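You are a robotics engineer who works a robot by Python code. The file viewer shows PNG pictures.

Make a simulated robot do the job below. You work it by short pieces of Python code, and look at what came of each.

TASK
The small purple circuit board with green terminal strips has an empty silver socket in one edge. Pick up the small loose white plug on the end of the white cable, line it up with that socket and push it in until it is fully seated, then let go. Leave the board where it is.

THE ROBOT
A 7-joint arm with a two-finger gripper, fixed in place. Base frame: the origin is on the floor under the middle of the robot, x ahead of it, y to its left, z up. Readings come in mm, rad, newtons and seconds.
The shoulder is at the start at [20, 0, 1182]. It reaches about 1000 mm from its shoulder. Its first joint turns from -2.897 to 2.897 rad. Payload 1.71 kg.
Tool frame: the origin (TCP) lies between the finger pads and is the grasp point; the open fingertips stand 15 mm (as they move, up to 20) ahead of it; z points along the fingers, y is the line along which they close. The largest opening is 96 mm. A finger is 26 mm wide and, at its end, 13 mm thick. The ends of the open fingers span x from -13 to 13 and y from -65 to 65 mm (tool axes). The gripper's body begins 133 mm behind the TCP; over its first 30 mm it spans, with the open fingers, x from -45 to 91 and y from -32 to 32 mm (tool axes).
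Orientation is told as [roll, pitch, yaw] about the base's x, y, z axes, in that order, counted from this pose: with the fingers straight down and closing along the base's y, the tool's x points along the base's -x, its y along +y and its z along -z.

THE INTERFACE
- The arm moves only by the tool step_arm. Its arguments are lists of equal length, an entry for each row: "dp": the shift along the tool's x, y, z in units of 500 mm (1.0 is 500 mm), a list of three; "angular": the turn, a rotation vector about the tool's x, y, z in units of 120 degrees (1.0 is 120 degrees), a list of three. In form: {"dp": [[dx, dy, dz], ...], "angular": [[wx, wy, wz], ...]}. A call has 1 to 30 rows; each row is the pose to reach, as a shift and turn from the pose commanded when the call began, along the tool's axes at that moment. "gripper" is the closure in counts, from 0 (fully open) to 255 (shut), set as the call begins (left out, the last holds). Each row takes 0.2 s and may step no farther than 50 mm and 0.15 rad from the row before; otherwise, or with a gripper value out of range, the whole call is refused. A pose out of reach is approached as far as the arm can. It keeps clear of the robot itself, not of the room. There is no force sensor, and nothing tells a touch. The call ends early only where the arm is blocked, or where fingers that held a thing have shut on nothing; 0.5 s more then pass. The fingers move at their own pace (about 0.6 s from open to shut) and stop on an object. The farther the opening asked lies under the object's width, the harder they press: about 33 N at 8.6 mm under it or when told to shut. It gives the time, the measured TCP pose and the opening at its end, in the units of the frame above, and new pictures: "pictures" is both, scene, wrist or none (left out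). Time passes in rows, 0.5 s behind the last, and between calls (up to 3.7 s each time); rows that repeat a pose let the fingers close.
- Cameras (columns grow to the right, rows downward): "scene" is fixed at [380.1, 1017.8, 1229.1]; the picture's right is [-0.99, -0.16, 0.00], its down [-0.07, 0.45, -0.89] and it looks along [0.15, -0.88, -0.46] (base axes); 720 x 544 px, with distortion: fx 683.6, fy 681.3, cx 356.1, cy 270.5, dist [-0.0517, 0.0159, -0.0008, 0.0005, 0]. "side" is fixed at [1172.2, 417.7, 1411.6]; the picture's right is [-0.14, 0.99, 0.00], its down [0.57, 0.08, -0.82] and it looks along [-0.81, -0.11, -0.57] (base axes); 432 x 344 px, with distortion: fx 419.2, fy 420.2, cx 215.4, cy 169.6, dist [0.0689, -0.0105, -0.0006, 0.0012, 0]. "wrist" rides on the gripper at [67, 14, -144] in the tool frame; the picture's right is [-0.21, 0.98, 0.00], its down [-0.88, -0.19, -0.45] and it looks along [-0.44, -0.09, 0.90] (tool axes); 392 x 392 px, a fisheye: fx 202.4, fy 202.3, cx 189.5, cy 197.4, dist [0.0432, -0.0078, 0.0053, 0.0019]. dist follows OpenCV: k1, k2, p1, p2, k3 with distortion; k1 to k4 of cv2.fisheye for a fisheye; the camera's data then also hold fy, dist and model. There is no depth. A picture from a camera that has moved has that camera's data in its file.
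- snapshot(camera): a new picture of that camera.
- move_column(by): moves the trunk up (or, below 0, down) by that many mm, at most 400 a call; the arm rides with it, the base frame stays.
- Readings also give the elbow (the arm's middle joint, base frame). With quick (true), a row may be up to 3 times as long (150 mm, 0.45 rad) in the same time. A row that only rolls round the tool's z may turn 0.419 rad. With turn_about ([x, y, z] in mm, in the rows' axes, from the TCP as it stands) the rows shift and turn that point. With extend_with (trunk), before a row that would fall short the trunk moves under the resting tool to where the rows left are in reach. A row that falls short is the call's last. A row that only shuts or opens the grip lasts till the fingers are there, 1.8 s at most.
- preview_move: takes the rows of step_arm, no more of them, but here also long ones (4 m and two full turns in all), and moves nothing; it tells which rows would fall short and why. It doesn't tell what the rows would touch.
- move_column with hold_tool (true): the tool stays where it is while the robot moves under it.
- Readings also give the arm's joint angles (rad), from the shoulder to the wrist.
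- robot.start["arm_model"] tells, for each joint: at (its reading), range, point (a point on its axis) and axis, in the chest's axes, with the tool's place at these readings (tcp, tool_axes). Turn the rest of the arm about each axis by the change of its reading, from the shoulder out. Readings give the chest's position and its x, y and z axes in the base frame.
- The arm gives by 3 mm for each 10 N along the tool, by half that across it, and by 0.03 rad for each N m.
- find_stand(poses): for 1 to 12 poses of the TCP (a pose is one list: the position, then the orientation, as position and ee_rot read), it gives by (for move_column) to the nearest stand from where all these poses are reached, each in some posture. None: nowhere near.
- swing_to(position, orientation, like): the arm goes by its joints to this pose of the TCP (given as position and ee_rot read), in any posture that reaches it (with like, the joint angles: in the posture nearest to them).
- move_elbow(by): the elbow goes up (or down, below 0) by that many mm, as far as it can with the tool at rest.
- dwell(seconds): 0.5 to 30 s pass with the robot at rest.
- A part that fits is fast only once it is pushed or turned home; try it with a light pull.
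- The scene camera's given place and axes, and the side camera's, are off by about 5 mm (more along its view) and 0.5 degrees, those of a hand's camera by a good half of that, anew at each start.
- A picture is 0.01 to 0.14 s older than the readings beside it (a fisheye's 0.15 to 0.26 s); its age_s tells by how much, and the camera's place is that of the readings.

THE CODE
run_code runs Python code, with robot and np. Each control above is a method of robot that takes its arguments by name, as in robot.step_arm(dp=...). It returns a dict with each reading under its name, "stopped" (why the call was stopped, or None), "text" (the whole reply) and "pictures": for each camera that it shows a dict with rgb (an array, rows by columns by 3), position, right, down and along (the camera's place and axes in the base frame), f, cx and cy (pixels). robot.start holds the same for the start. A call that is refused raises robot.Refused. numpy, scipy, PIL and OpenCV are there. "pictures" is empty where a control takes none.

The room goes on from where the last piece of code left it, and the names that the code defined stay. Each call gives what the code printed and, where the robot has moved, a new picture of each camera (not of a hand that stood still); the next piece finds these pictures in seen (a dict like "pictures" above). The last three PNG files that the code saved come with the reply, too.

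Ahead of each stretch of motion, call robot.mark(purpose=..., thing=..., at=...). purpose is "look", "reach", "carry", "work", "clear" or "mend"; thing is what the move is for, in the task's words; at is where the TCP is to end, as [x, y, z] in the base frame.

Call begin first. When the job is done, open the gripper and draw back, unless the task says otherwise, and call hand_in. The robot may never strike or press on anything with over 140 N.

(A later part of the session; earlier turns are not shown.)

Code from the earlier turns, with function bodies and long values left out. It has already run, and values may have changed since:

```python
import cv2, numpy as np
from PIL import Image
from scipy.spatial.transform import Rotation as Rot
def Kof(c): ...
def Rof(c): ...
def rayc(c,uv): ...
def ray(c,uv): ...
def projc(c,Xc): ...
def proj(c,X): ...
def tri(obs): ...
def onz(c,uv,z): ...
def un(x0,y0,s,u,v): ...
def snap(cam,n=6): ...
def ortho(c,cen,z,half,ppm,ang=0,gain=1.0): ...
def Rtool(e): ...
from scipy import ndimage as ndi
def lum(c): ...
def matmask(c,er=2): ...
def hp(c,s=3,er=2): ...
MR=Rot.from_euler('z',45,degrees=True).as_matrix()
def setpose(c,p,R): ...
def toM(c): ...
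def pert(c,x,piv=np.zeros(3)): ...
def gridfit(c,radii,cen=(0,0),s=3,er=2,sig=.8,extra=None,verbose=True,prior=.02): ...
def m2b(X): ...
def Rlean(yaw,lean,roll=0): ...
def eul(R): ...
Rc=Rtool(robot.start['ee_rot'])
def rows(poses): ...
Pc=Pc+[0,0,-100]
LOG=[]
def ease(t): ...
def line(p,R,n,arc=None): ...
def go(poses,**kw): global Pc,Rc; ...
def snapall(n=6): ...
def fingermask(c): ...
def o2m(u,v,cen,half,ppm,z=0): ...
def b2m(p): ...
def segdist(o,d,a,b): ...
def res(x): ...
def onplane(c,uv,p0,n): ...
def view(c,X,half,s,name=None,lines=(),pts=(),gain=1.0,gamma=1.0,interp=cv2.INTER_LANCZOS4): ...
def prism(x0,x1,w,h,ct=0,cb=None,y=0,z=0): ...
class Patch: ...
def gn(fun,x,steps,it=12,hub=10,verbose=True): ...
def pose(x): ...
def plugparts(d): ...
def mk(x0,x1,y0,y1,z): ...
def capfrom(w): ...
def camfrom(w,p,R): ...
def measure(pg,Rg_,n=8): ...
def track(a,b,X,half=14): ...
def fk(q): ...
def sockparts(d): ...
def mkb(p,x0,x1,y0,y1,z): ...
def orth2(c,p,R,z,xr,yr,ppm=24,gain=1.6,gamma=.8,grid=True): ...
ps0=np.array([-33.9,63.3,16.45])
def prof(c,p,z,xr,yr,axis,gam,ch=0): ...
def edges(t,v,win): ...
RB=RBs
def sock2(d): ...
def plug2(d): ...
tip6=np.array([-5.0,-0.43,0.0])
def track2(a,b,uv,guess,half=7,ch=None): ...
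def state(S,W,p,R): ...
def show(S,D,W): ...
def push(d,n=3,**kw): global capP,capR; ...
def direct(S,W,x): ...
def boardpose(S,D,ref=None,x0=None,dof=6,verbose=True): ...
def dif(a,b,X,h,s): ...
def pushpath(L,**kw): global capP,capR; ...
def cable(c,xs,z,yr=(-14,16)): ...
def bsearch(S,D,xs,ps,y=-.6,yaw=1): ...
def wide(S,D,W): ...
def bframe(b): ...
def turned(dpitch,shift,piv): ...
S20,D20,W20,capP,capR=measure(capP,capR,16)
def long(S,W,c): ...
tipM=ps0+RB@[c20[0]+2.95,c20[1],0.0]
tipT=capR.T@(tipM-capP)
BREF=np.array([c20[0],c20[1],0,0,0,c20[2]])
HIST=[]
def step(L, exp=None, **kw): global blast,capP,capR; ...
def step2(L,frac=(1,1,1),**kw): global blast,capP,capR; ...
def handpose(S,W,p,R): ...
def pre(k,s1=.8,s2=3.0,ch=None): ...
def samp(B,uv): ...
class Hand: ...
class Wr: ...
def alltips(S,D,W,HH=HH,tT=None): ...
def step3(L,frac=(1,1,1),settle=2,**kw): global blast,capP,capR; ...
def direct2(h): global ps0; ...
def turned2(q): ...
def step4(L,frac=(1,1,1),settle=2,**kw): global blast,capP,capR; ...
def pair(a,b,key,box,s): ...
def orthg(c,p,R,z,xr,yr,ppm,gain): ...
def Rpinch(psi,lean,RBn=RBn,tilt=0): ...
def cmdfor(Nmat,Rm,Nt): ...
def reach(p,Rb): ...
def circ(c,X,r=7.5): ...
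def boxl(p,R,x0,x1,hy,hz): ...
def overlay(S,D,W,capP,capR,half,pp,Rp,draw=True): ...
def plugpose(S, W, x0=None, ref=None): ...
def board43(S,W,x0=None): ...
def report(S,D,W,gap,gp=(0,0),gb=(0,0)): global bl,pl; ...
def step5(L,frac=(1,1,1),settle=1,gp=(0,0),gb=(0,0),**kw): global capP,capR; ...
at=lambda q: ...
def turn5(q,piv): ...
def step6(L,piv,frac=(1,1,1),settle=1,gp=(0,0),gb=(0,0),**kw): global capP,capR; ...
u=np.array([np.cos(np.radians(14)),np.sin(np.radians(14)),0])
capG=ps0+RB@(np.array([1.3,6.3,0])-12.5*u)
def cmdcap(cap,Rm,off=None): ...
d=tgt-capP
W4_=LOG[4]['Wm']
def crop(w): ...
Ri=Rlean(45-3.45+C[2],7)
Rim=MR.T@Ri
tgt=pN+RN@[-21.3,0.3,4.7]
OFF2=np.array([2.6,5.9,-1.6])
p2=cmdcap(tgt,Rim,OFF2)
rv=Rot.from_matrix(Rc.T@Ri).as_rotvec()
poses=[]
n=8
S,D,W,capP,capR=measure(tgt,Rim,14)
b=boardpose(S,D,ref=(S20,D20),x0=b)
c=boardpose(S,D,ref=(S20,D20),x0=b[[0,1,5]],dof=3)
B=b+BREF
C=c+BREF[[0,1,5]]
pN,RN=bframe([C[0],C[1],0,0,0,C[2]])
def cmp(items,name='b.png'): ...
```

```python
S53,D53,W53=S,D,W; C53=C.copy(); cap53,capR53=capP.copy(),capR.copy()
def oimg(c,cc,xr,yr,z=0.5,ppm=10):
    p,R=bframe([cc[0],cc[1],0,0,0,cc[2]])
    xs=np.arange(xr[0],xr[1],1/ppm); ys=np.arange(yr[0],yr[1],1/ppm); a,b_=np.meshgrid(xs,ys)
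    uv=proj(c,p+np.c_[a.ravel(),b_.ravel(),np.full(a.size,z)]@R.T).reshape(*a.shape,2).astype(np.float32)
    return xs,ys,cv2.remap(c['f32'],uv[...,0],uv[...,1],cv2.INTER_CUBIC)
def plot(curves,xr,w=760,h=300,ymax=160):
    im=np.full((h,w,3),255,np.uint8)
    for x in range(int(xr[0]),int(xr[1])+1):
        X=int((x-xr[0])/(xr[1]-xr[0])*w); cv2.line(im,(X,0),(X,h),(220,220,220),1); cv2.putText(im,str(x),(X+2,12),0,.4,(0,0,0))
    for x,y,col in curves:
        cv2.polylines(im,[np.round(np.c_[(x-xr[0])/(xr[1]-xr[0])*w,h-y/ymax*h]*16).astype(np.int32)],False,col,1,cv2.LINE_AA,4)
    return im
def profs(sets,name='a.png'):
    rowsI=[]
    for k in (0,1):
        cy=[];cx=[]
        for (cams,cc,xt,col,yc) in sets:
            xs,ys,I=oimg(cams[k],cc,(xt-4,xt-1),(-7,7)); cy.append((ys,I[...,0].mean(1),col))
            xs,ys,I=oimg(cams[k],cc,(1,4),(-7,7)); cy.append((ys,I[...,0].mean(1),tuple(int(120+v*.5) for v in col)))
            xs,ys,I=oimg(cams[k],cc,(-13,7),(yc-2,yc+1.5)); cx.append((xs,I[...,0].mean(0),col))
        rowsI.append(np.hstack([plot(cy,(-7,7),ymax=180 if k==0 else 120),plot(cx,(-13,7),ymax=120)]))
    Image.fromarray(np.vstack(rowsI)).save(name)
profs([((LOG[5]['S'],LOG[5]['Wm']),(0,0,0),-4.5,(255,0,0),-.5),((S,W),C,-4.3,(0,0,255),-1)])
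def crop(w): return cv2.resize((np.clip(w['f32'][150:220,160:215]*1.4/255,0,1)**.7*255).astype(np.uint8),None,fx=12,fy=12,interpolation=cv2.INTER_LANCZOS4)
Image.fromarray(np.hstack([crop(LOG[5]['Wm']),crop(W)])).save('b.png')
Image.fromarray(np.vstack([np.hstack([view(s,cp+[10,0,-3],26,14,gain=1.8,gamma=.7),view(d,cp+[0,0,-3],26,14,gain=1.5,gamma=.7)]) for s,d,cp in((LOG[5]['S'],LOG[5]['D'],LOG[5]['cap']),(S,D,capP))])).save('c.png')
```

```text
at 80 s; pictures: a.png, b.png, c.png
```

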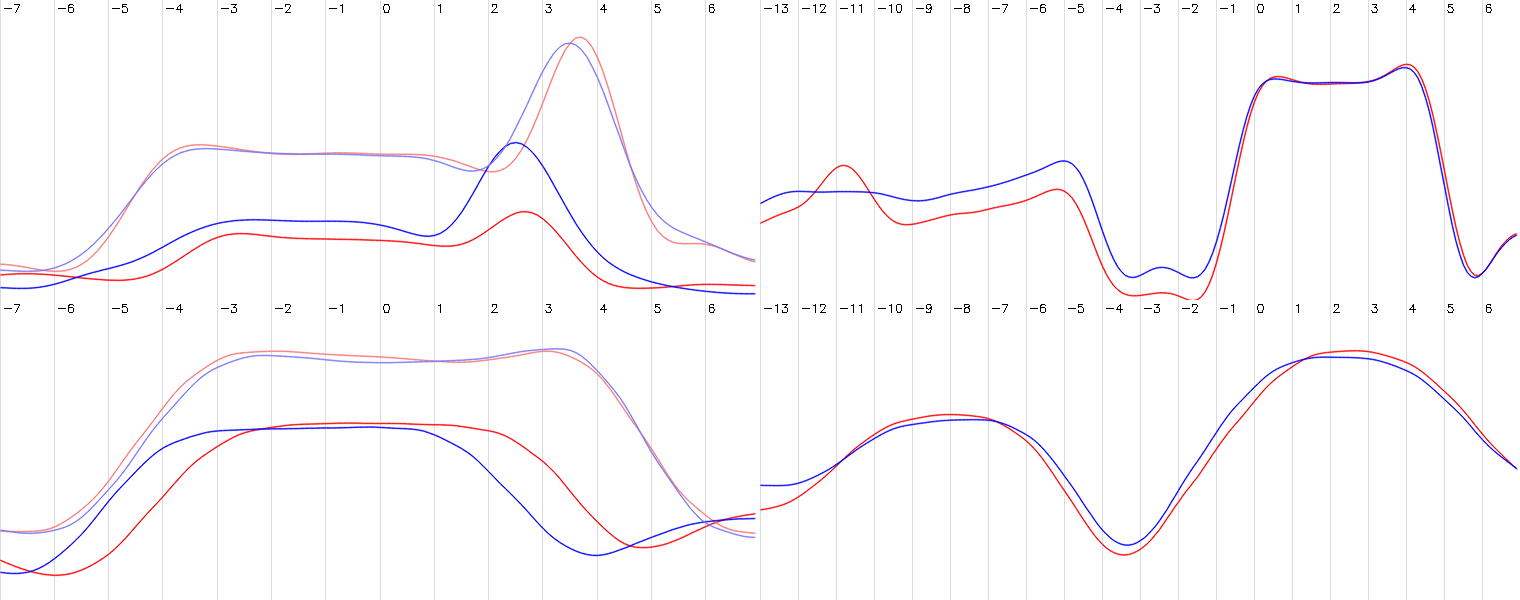

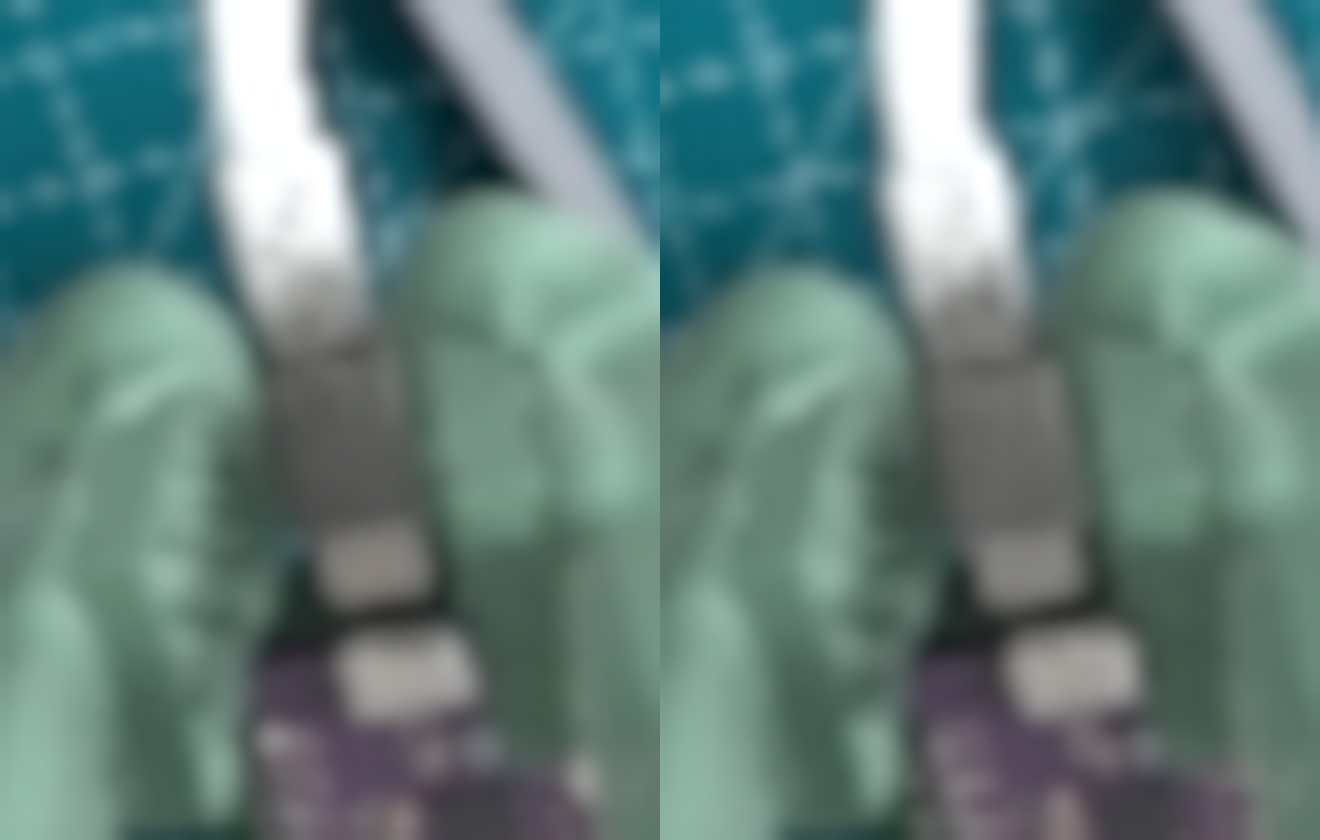

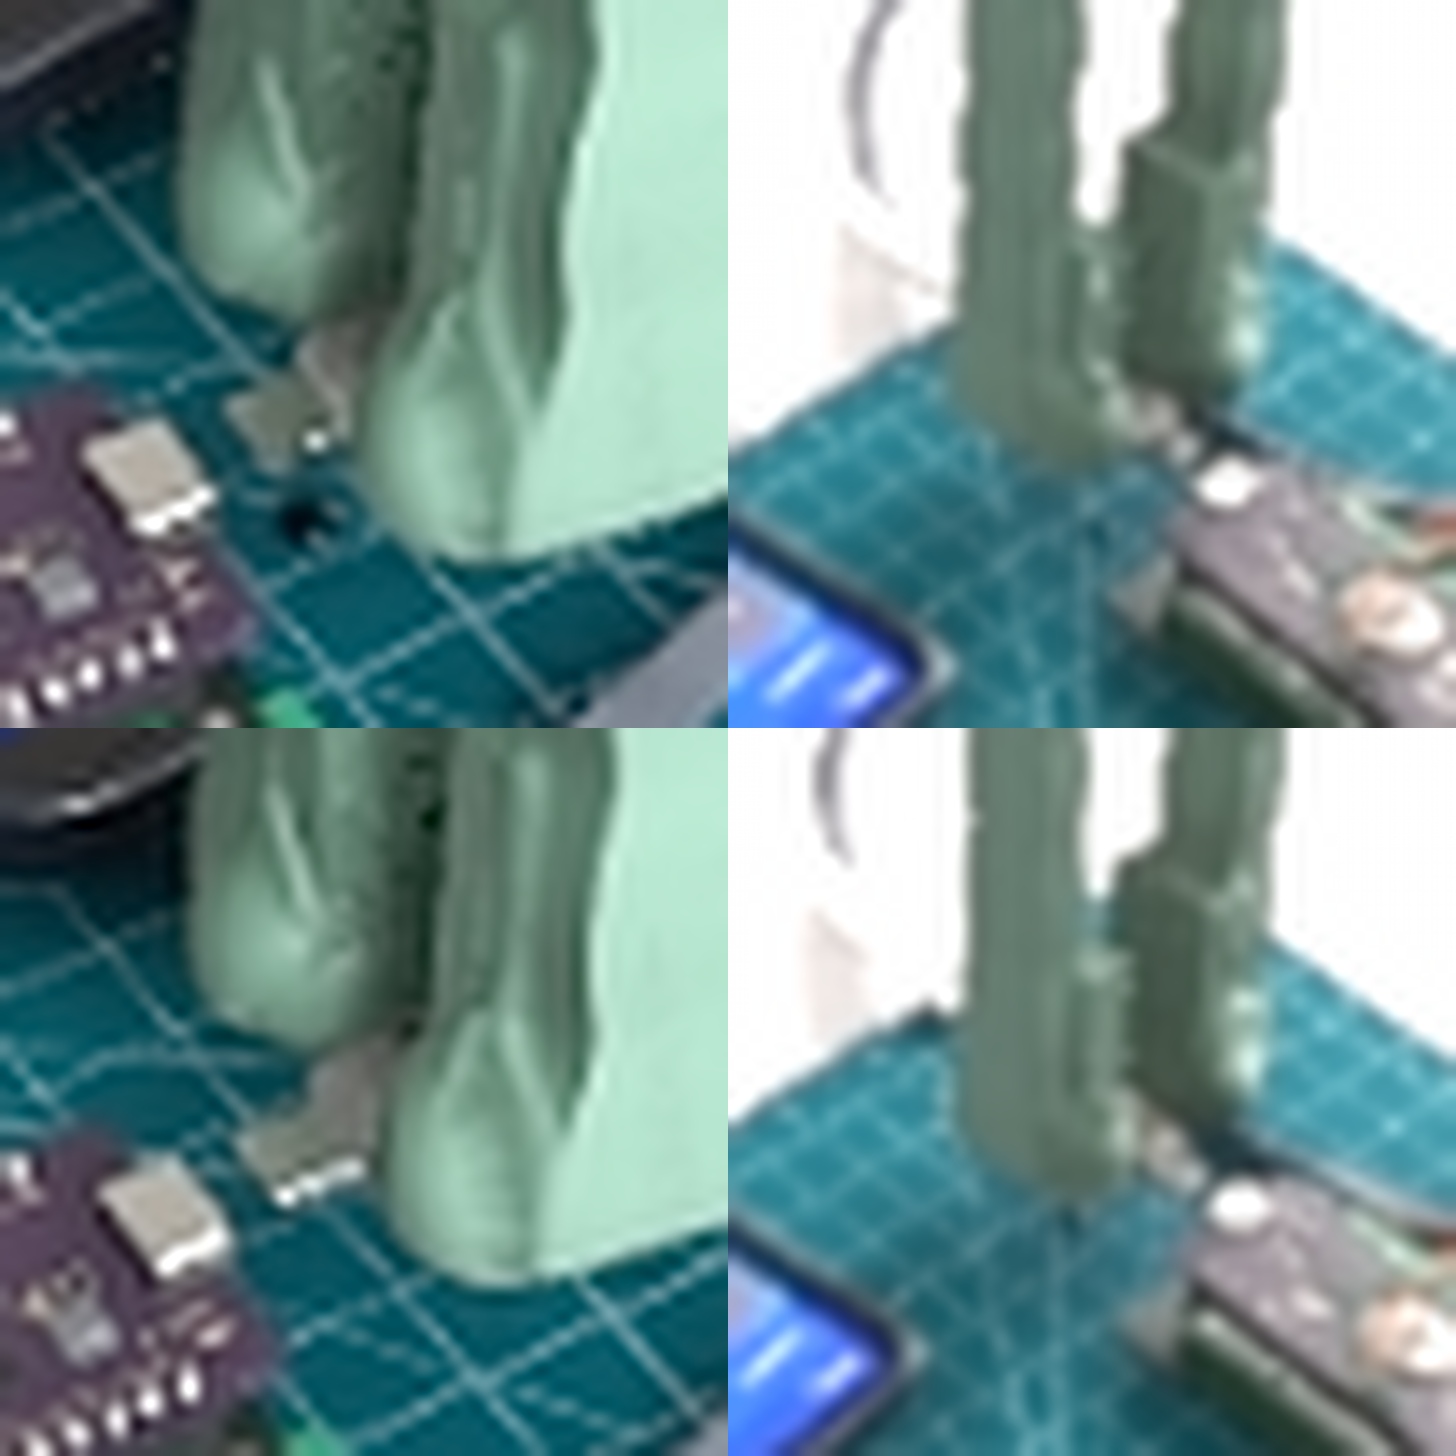

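```python
def vt(S,D,W,C):
    p,R=capfrom(W); t=handpose(S,W,p,R); a,b2,W2,_,_=alltips(S,D,W)
    pp_,RR=pose([C[0],C[1],0,0,0,C[2]]); f=lambda v:RR.T@(v-pp_)
    return f(RB.T@(p+R@tipT-ps0)),f(a),f(b2),f(t)
for i in (5,6,7,8,9,10,11):
    l=LOG[i]; cc=boardpose(l['S'],l['D'],dof=3,verbose=False,x0=np.array([max(0,RB[:,0]@(l['cap']-ps0)+15),0,0])); print(i,'board',cc,*vt(l['S'],l['D'],l['Wm'],cc))
print('now',C,*vt(S,D,W,C))
print(boardpose(S,D,dof=3,x0=C))
```

```text
5 board [0. 0. 0.] [-3.75 -0.14  7.7 ] [-3.73 -0.09  7.73] [-3.05  0.07  7.93] [-3.17 -0.42  7.3 ]
6 board [ 0.   -0.01  0.01] [0.14 1.06 7.22] [0.22 1.08 7.14] [0.27 0.73 8.13] [0.3  0.67 7.73]
7 board [ 0.03  0.01 -0.01] [1.16 0.58 7.39] [1.2  0.62 7.29] [1.17 0.42 7.87] [1.2  0.41 7.68]
8 board [ 0.04 -0.25  0.25] [1.54 0.37 7.39] [1.54 0.42 7.37] [1.71 0.08 7.89] [1.74 0.07 7.67]
9 board [ 0.39 -0.6   0.6 ] [3.68 0.12 6.86] [3.69 0.17 6.86] [ 4.15 -0.25  7.53] [ 4.07 -0.36  7.16]
10 board [ 2.58 -0.4   0.56] [ 3.9  -0.07  7.39] [3.89 0.02 7.4 ] [4.28 0.16 7.31] [ 4.17 -0.11  7.01]
11 board [ 2.21 -0.39  0.73] [ 3.03 -0.02  7.24] [3.05 0.05 7.19] [ 2.77 -0.09  7.05] [2.87 0.18 7.12]
now [ 8.17 -1.02  2.15] [-3.73 -0.69  7.81] [-3.65 -0.56  7.7 ] [-3.71 -0.32  8.02] [-3.63 -0.64  7.56]
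board 3 [ 8.14 -0.96  2.16] cost 1.386
[ 8.14 -0.96  2.16]
at 80 s; pictures: none, as the robot has not moved
```

```python
def feats(S,W,cc,xr):
    out=[]
    def edge(ys,v,lo,hi,sgn):
        g=np.gradient(ndi.gaussian_filter1d(v,2))*sgn; m=(ys>lo)&(ys<hi); i=np.argmax(np.where(m,g,-9)); w=np.clip(g-g[i]*.5,0,None)*(np.abs(ys-ys[i])<1.3); return (w*ys).sum()/w.sum()
    def peak(ys,v,lo,hi):
        m=(ys>lo)&(ys<hi); i=np.argmax(np.where(m,v,-9)); w=np.clip(v-v[i]*.8,0,None)*(np.abs(ys-ys[i])<.9); return (w*ys).sum()/w.sum()
    xs,ys,I=oimg(S,cc,xr,(-7,7)); a=I[...,0].mean(1); xs,ys,I=oimg(S,cc,(.5,4),(-7,7)); b=I[...,0].mean(1)
    out+= [edge(ys,a,-6,-2,1)-edge(ys,b,-6,-3,1),peak(ys,a,1,5)-peak(ys,b,2,5)]
    xs,ys,I=oimg(W,cc,xr,(-7,7)); a=I[...,0].mean(1); xs,ys,I=oimg(W,cc,(.5,4),(-7,7)); b=I[...,0].mean(1)
    out+= [(edge(ys,a,-6.5,-2,1)+edge(ys,a,1,6,-1)-edge(ys,b,-6,-3,1)-edge(ys,b,3,6.5,-1))/2]
    return np.array(out)
for i,cc,xr in((5,(0,0,0),(-8.8,-5)),(6,(0,0,0),(-5,-1.5)),(7,(0,0,0),(-4.3,-1.2)),(8,(.04,-.25,.25),(-4.3,-1.2)),(11,(2.21,-.39,.73),(-3.2,-1.2)),(40,HIST[-2]['C'],(-4,-1.2))):
    print(i,feats(LOG[i]['S'],LOG[i]['Wm'],cc,xr))
print('now',feats(S,W,C,(-8.8,-5)),feats(S,W,C,(-9.5,-7.3)))
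```

```text
5 [ 1.   -1.   -0.49]
6 [ 1.47 -0.02  0.7 ]
7 [ 1.29 -0.35  0.49]
8 [ 1.16 -0.26  0.02]
11 [1.76 0.06 0.15]
40 [ 1.25 -0.43 -0.21]
now [ 0.79 -0.94 -1.54] [ 1.08 -0.83 -1.47]
at 80 s; pictures: none, as the robot has not moved
```

```python
def step7(L,frac=(1,1,1),settle=1,**kw):
    global capP,capR,b,C,B,pN,RN
    L=list(L)+[L[-1]]*settle
    r=go([(Pc+MR@RN@np.array(q,float),Rc.copy()) for q in L],**kw)
    S,D,W,capP,capR=measure(capP+RN@(np.array(L[-1])*frac),capR,14)
    b=boardpose(S,D,ref=(S20,D20),x0=b,verbose=False); c=boardpose(S,D,ref=(S20,D20),x0=b[[0,1,5]],dof=3,verbose=False); B=b+BREF; C=c+BREF[[0,1,5]]
    pN,RN=bframe([C[0],C[1],0,0,0,C[2]]); V=np.array(vt(S,D,W,C)); v=V.mean(0)
    xt=v[0]-.9
    print('board',B,C,'\nvt',*V,'mean',v,'tip x %.2f'%xt,'\nfeats',feats(S,W,C,(min(xt-4.5,-2.2),min(xt-.6,-1.2)))-[1.3,-.3,0],'grip',track2(W53,W,(184,169),[0,0],5,0))
    HIST.append(dict(S=S,D=D,W=W,v=v,B=B,C=C))
    cmp([(LOG[6]['S'],LOG[6]['Wm'],(0,0,0)),(LOG[8]['S'],LOG[8]['Wm'],(.04,-.25,.25)),(S,W,C)])
    return S,D,W
atN=lambda q:[float(v) for v in Pc+MR@RN@np.array(q,float)]
q=(3.2,1.35,0.7)
robot.mark(purpose="carry",thing="small white plug, lined up with the silver socket",at=atN(q))
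S,D,W=step7([(1.0,0.9,0.5),(2.2,1.35,0.7),q])
```

```text
time: 80.7
position: [518.6, 566.3, 819.8]
ee_rot: [0.001, -0.12, 0.762]
finger_gap: 10.6
joint angles: [-0.812, 1.216, 0.168, 0.789, -0.211, 1.016, 0.199]
elbow: [285.0, 285.7, 1189.3]
joints allow a turn about the tool's z of: [3.142, -3.316]
trunk travel left (down, up): [-162.0, 224.0]
chest position: [16.7, 0.7, 1082.7]
chest axes: [[0.9999, 0.0, -0.0167], [0.0, 1.0, -0.0001], [0.0167, 0.0001, 0.9999]]
cmd [521.5  567.55 816.35] [ 0.   -0.12  0.76] stopped None
cc 0.811 cap [-45.75  63.54  21.75] exp [-45.22  63.35  22.39] rpy [ 0.17 -6.96 -1.13] cam [-126.51   78.61  165.14]
board [ 8.19 -0.79  0.27 -0.13  0.47  1.76] [ 8.16 -0.95  2.05] 
vt [-1.05  0.75  7.83] [-0.99  0.83  7.69] [-1.1   1.04  7.45] [-0.91  0.94  7.22] mean [-1.01  0.89  7.55] tip x -1.91 
feats [ 1.39  1.33 -0.01] grip [0.11 0.31]
at 81 s; pictures: scene, wrist, side, b.png
```

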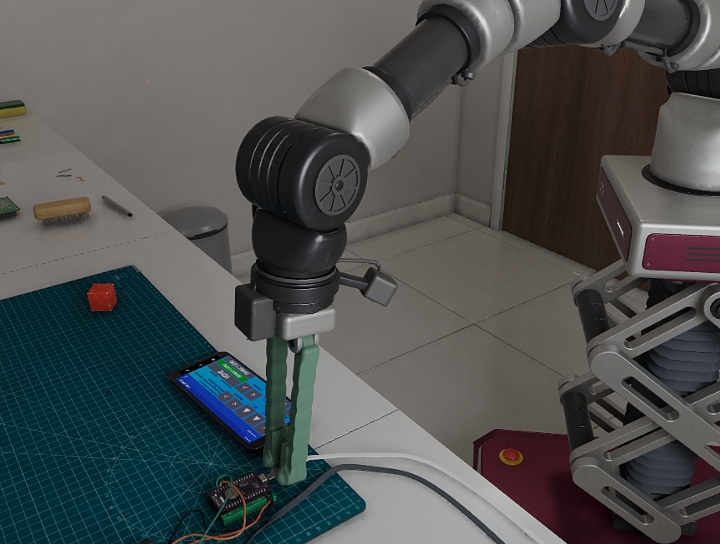

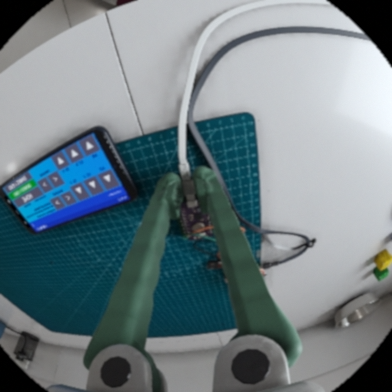

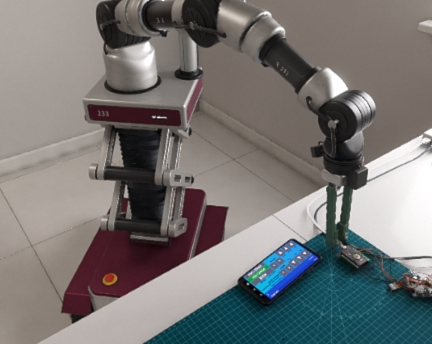

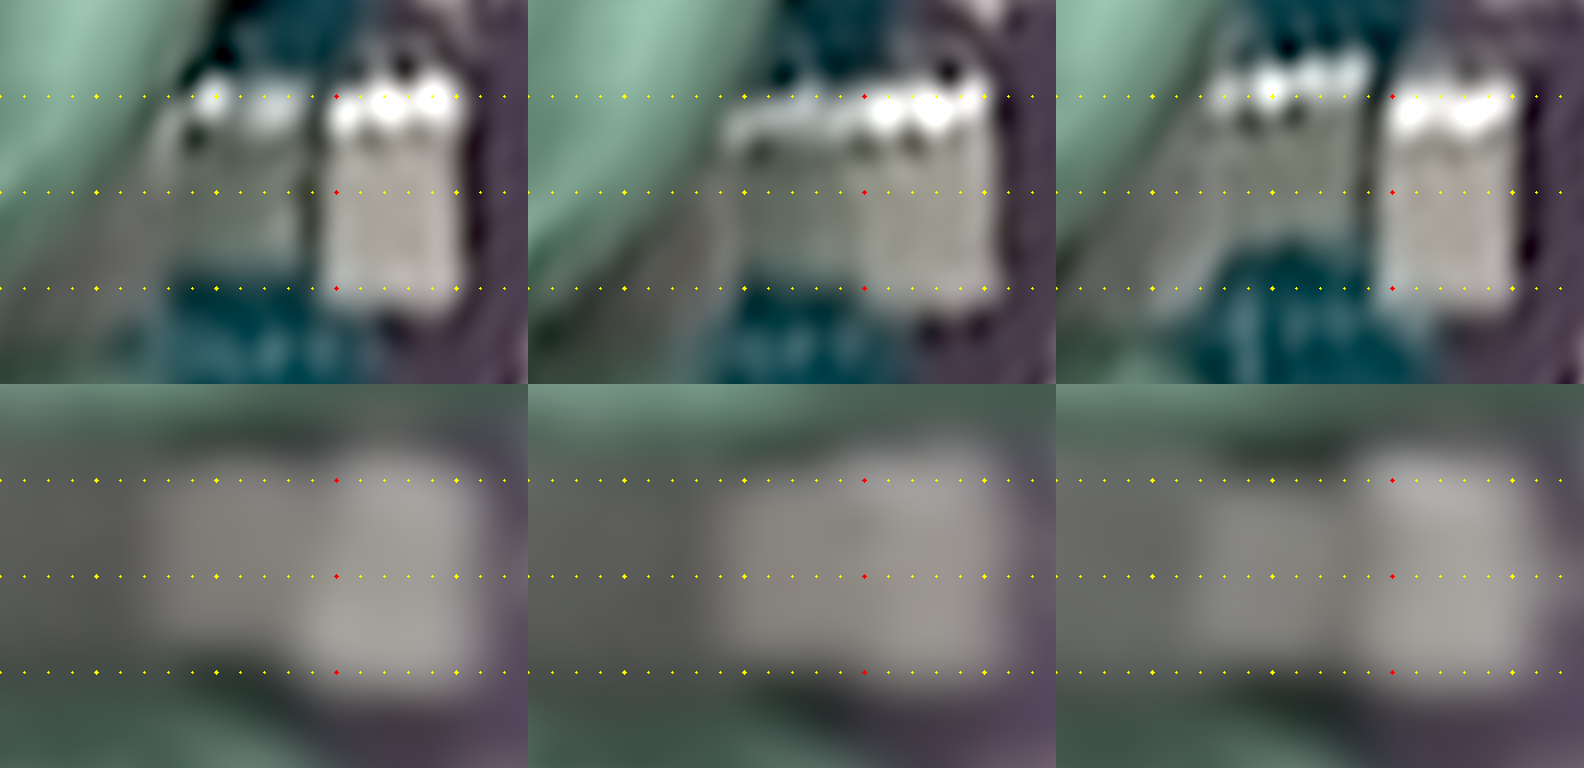

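```python
q=(0.7,-0.1,0.9)
robot.mark(purpose="carry",thing="small white plug, lined up with the silver socket",at=atN(q))
S,D,W=step7([q],settle=2)
```

```text
time: 81.5
position: [521.1, 567.3, 819.8]
ee_rot: [0.001, -0.122, 0.762]
finger_gap: 10.6
joint angles: [-0.812, 1.218, 0.168, 0.782, -0.211, 1.021, 0.197]
elbow: [284.8, 286.8, 1187.8]
joints allow a turn about the tool's z of: [3.142, -3.316]
trunk travel left (down, up): [-162.0, 224.0]
chest position: [16.6, 0.5, 1082.7]
chest axes: [[0.9999, 0.0, -0.0166], [0.0, 1.0, 0.0], [0.0166, 0.0, 0.9999]]
cmd [522.08 567.97 817.25] [ 0.   -0.12  0.76] stopped None
cc 0.801 cap [-44.34  64.14  22.17] exp [-45.05  63.42  22.65] rpy [ 0.18 -6.95 -1.1 ] cam [-125.09   79.15  165.58]
board [ 8.26 -0.7   0.37 -0.07  0.53  1.7 ] [ 8.21 -0.95  2.02] 
vt [0.3  1.39 8.25] [0.32 1.49 8.15] [-0.34  1.47  8.74] [-0.07  1.52  8.63] mean [0.05 1.47 8.44] tip x -0.85 
feats [0.65 0.44 0.92] grip [0.05 0.08]
at 81 s; pictures: scene, wrist, side, b.png
```

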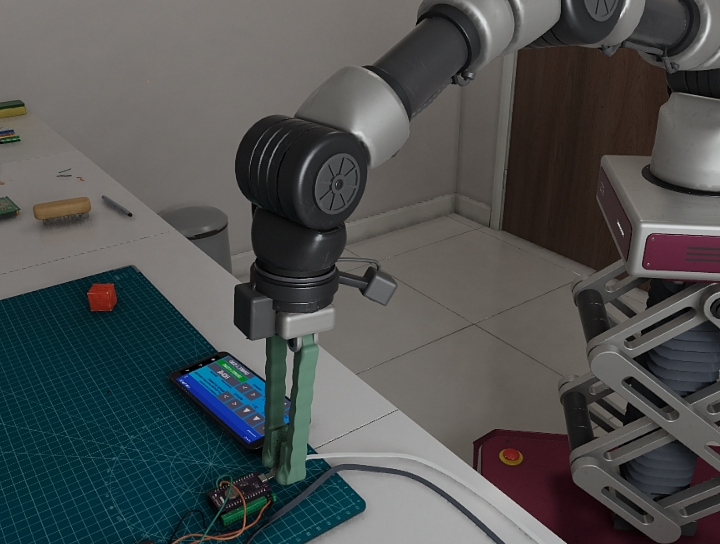

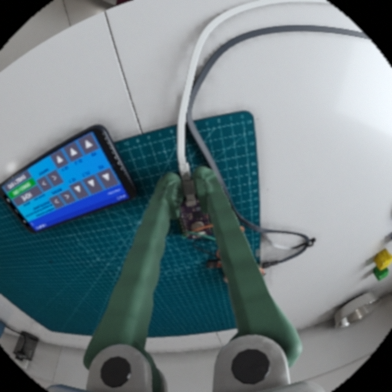

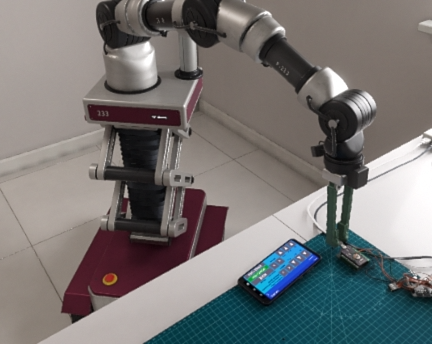

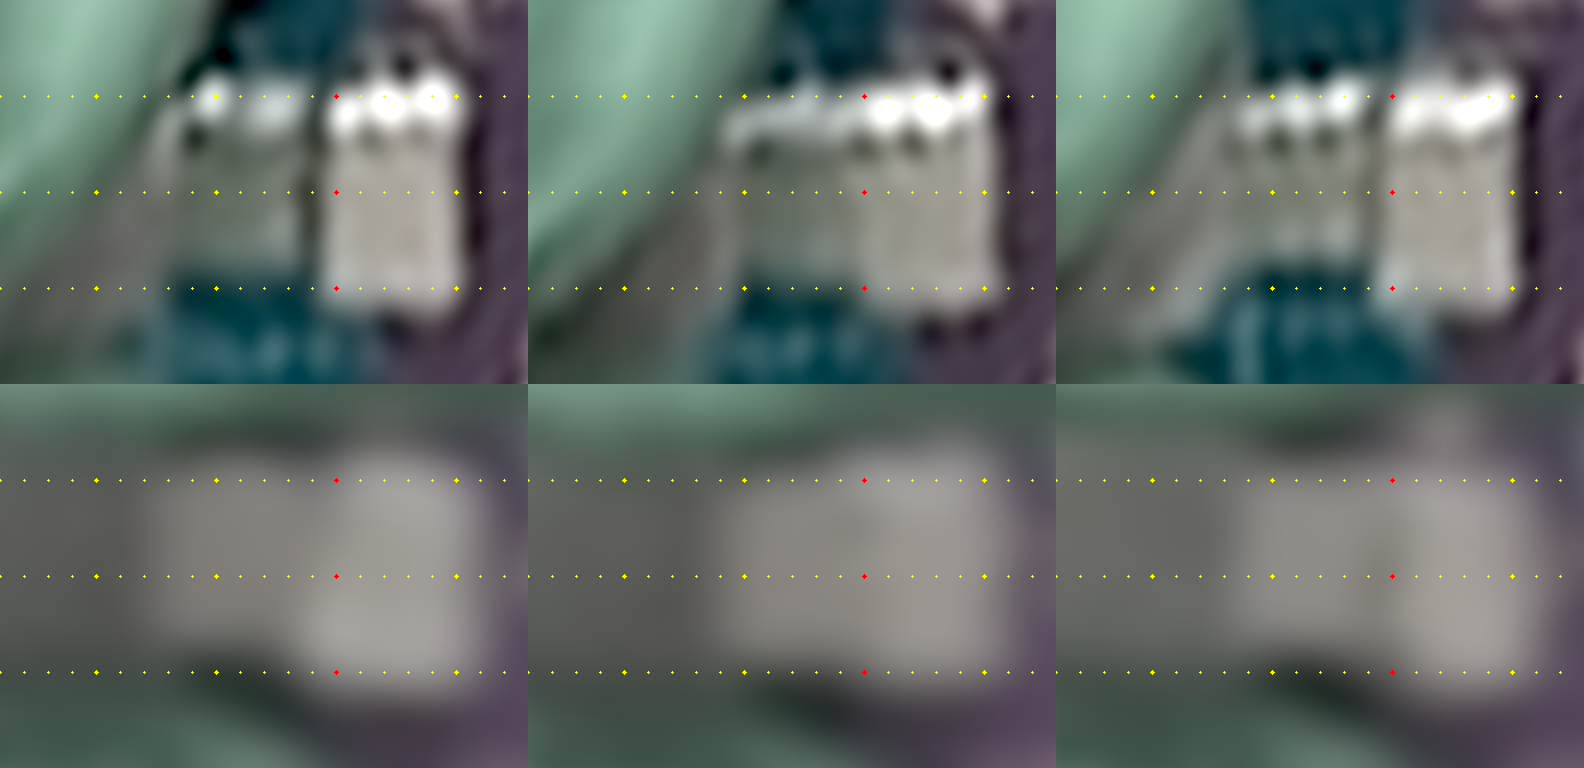

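```python
q=(1.3,-0.65,0.1)
robot.mark(purpose="work",thing="small white plug, pushed into the silver socket",at=atN(q))
S,D,W=step7([(0.5,-0.65,0.1),q],settle=2)
```

```text
time: 82.3
position: [522.1, 568.6, 820.5]
ee_rot: [0.001, -0.122, 0.762]
finger_gap: 10.6
joint angles: [-0.812, 1.225, 0.168, 0.768, -0.211, 1.03, 0.194]
elbow: [284.9, 286.7, 1181.4]
joints allow a turn about the tool's z of: [3.142, -3.316]
trunk travel left (down, up): [-162.0, 224.0]
chest position: [16.6, 0.6, 1082.7]
chest axes: [[0.9999, 0.0, -0.0166], [0.0, 1.0, -0.0001], [0.0166, 0.0001, 0.9999]]
cmd [523.47 568.39 817.35] [ 0.   -0.12  0.76] stopped None
cc 0.81 cap [-42.87  62.7   22.59] exp [-43.06  63.46  22.27] rpy [ 0.15 -7.   -1.12] cam [-123.72   77.81  165.92]
board [ 9.59 -1.56  0.33 -0.03  0.55  2.33] [ 9.55 -1.82  2.73] 
vt [0.5  0.9  8.68] [0.48 0.99 8.67] [0.13 1.11 9.04] [0.31 1.02 8.77] mean [0.36 1.   8.79] tip x -0.54 
feats [-0.42  0.03  0.09] grip [0.06 0.08]
at 82 s; pictures: scene, wrist, side, b.png
```

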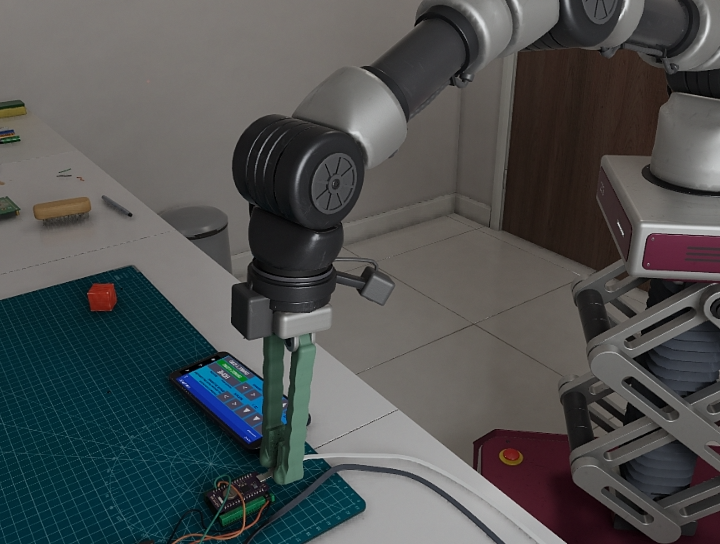

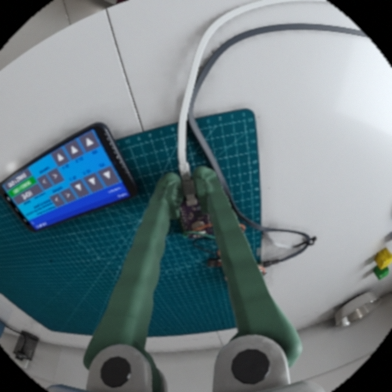

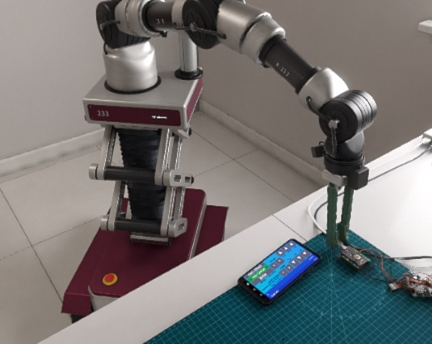

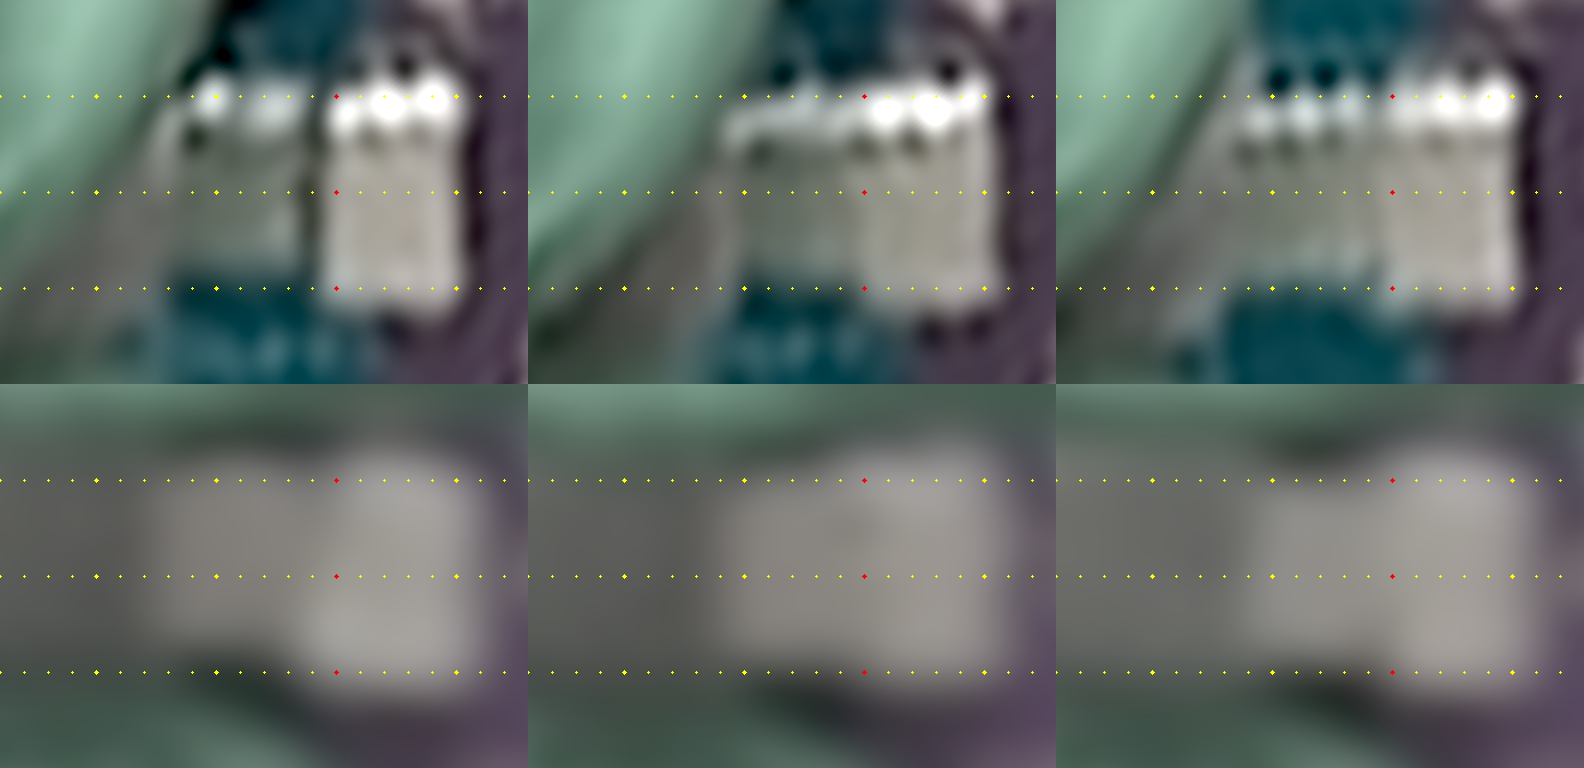

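```python
tipN=capR.T@(pN+RN@[-.4,0.1,0.3]-capP); print(tipN)
def turn7(q):
    q=list(q)+[0]*(5-len(q)); piv=capP+capR@tipN
    Q=Rot.from_rotvec(np.radians(q[3])*RN[:,1]+np.radians(q[4])*np.array([0,0,1.])).as_matrix()
    tcp=capP-capR[:,2]*13; tn=Q@(tcp-piv)+piv+RN@np.array(q[:3],float)
    return Pc+MR@(tn-tcp),MR@Q@MR.T@Rc,Q@(capP-piv)+piv,Q@capR
def step7(L,frac=(1,1,1),settle=1,**kw):
    global capP,capR,b,C,B,pN,RN
    L=list(L)+[L[-1]]*settle; T=[turn7(q) for q in L]
    r=go([t[:2] for t in T],**kw)
    S,D,W,capP,capR=measure(T[-1][2]+RN@(np.array(L[-1][:3])*frac),T[-1][3],14)
    b=boardpose(S,D,ref=(S20,D20),x0=b,verbose=False); c=boardpose(S,D,ref=(S20,D20),x0=b[[0,1,5]],dof=3,verbose=False); B=b+BREF; C=c+BREF[[0,1,5]]
    pN,RN=bframe([C[0],C[1],0,0,0,C[2]]); V=np.array(vt(S,D,W,C))+RN.T@capR@(tipN-tipT); v=V.mean(0)
    xt=v[0]
    print('board',B,C,'\ntip',*V,'mean',v,'\nfeats',feats(S,W,C,(min(xt-4.5,-2.2),min(xt-.6,-1.2)))-[1.3,-.3,0],'grip',track2(W53,W,(184,169),[0,0],5,0))
    HIST.append(dict(S=S,D=D,W=W,v=v,B=B,C=C))
    cmp([(LOG[8]['S'],LOG[8]['Wm'],(.04,-.25,.25)),(LOG[9]['S'],LOG[9]['Wm'],(.39,-.6,.6)),(S,W,C)])
    return S,D,W
L=[(-0.2,0,-0.2,-1.0,.2),(-0.1,0,-0.45,-2.3,.5)]
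robot.mark(purpose="work",thing="small white plug, pushed into the silver socket",at=[float(v) for v in turn7(L[-1])[0]])
S,D,W=step7(L,settle=2)
```

```text
[-17.18  -1.35   7.99]
time: 83.4
position: [521.5, 567.1, 819.2]
ee_rot: [0.002, -0.164, 0.77]
finger_gap: 10.6
joint angles: [-0.806, 1.18, 0.164, 0.876, -0.218, 0.923, 0.202]
elbow: [283.2, 280.7, 1201.3]
joints allow a turn about the tool's z of: [3.142, -3.491]
trunk travel left (down, up): [-162.0, 224.0]
chest position: [16.6, 0.6, 1082.7]
chest axes: [[0.9999, 0.0, -0.0166], [0.0, 1.0, -0.0001], [0.0166, 0.0001, 0.9999]]
cmd [522.98 567.67 816.1 ] [ 0.   -0.16  0.77] stopped None
cc 0.802 cap [-43.96  63.01  21.35] exp [-43.2   62.54  21.41] rpy [ 0.19 -9.48 -0.6 ] cam [-131.09   77.35  161.04]
board [ 9.32 -2.32  0.18 -0.17  0.2   3.25] [ 9.29 -2.4   3.33] 
tip [-0.95  1.15 -0.15] [-0.86  1.23 -0.31] [-1.36  1.47  1.  ] [-1.2   1.08  0.35] mean [-1.09  1.23  0.22] 
feats [1.1  1.   1.41] grip [ 0.03 -0.12]
at 83 s; pictures: scene, wrist, side, b.png
```

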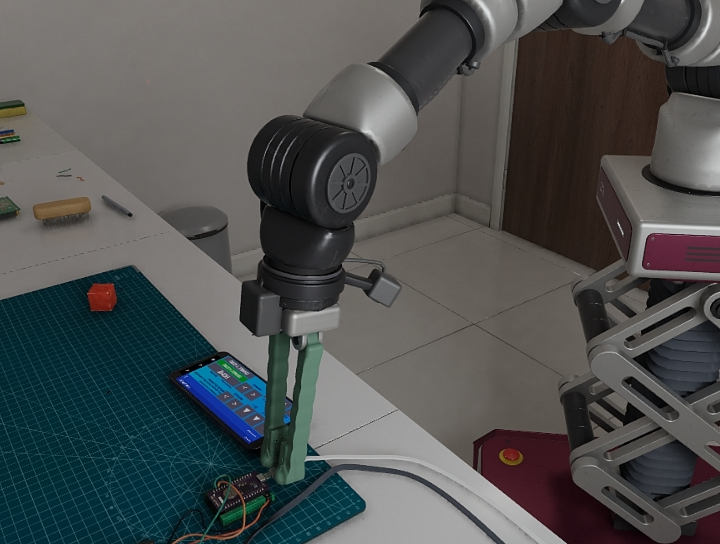

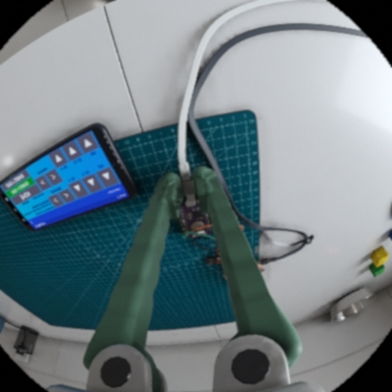

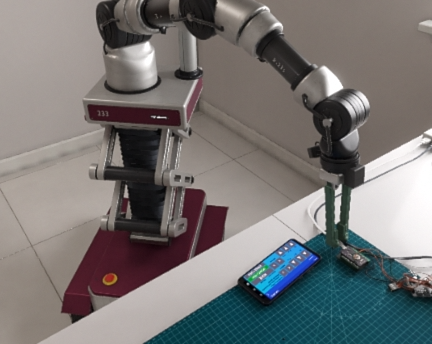

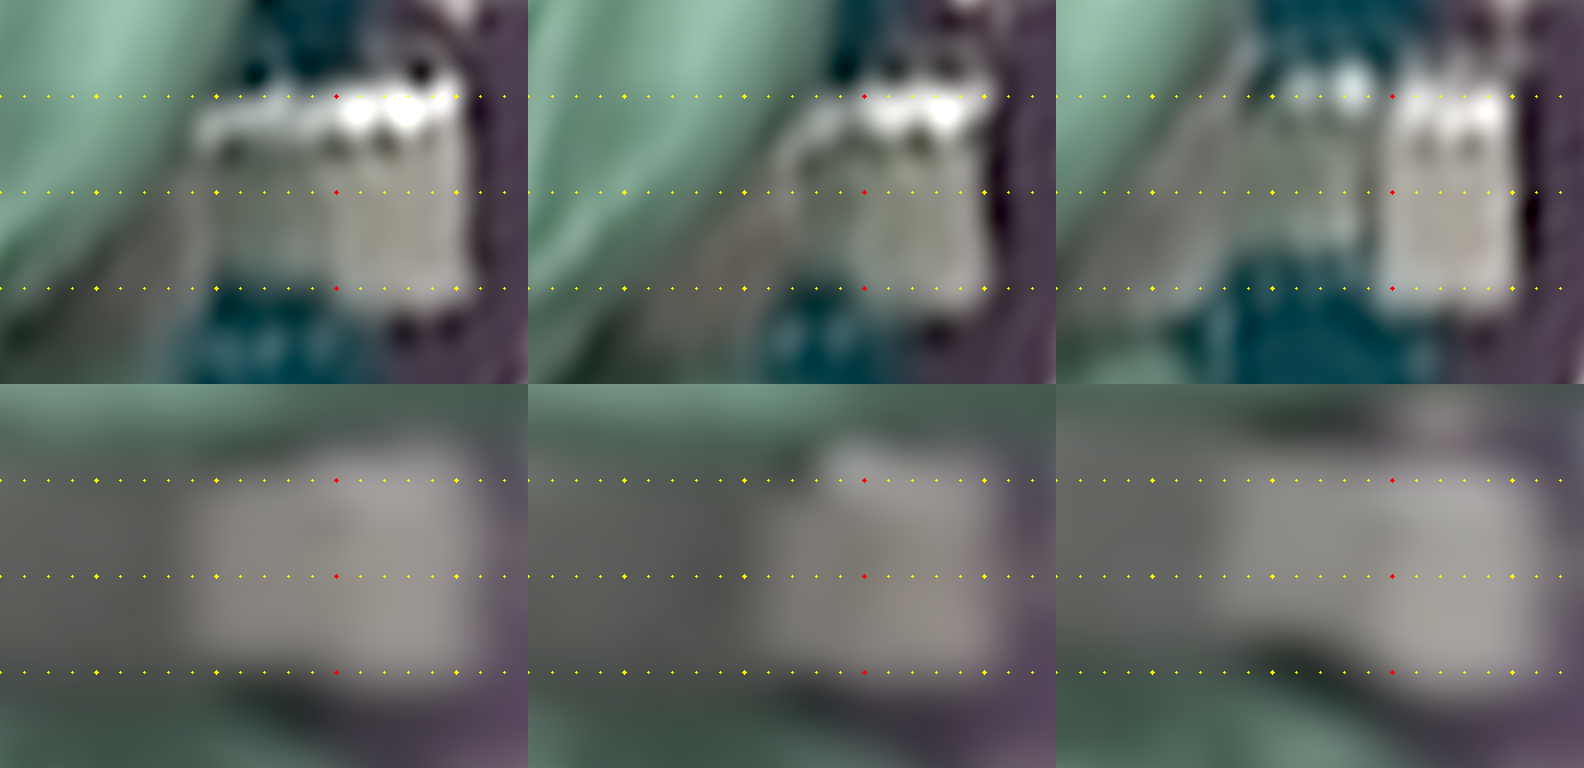

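```python
L=[(0.1,-1.15,-0.2,0,.5)]
robot.mark(purpose="work",thing="small white plug, pushed into the silver socket",at=[float(v) for v in turn7(L[-1])[0]])
S,D,W=step7(L,settle=2)
```

```text
time: 84.1
position: [522.5, 565.4, 817.1]
ee_rot: [0.004, -0.163, 0.779]
finger_gap: 10.6
joint angles: [-0.803, 1.183, 0.168, 0.873, -0.218, 0.927, 0.19]
elbow: [284.4, 282.8, 1199.9]
joints allow a turn about the tool's z of: [3.142, -3.491]
trunk travel left (down, up): [-162.0, 224.0]
chest position: [16.6, 0.6, 1082.7]
chest axes: [[0.9999, 0.0, -0.0166], [0.0, 1.0, -0.0001], [0.0166, 0.0001, 0.9999]]
cmd [523.98 566.79 815.9 ] [ 0.   -0.16  0.78] stopped None
cc 0.805 cap [-43.57  62.12  20.28] exp [-43.87  61.7   21.15] rpy [ 0.35 -9.39 -0.14] cam [-130.59   75.34  160.15]
board [ 9.32 -2.3   0.18 -0.1   0.22  3.21] [ 9.3  -2.39  3.32] 
tip [-0.55  0.42 -1.25] [-0.48  0.51 -1.35] [-1.15  0.65 -0.23] [-0.9   0.36 -0.62] mean [-0.77  0.49 -0.86] 
feats [1.46 1.19 0.87] grip [ 0.01 -0.09]
at 84 s; pictures: scene, wrist, side, b.png
```

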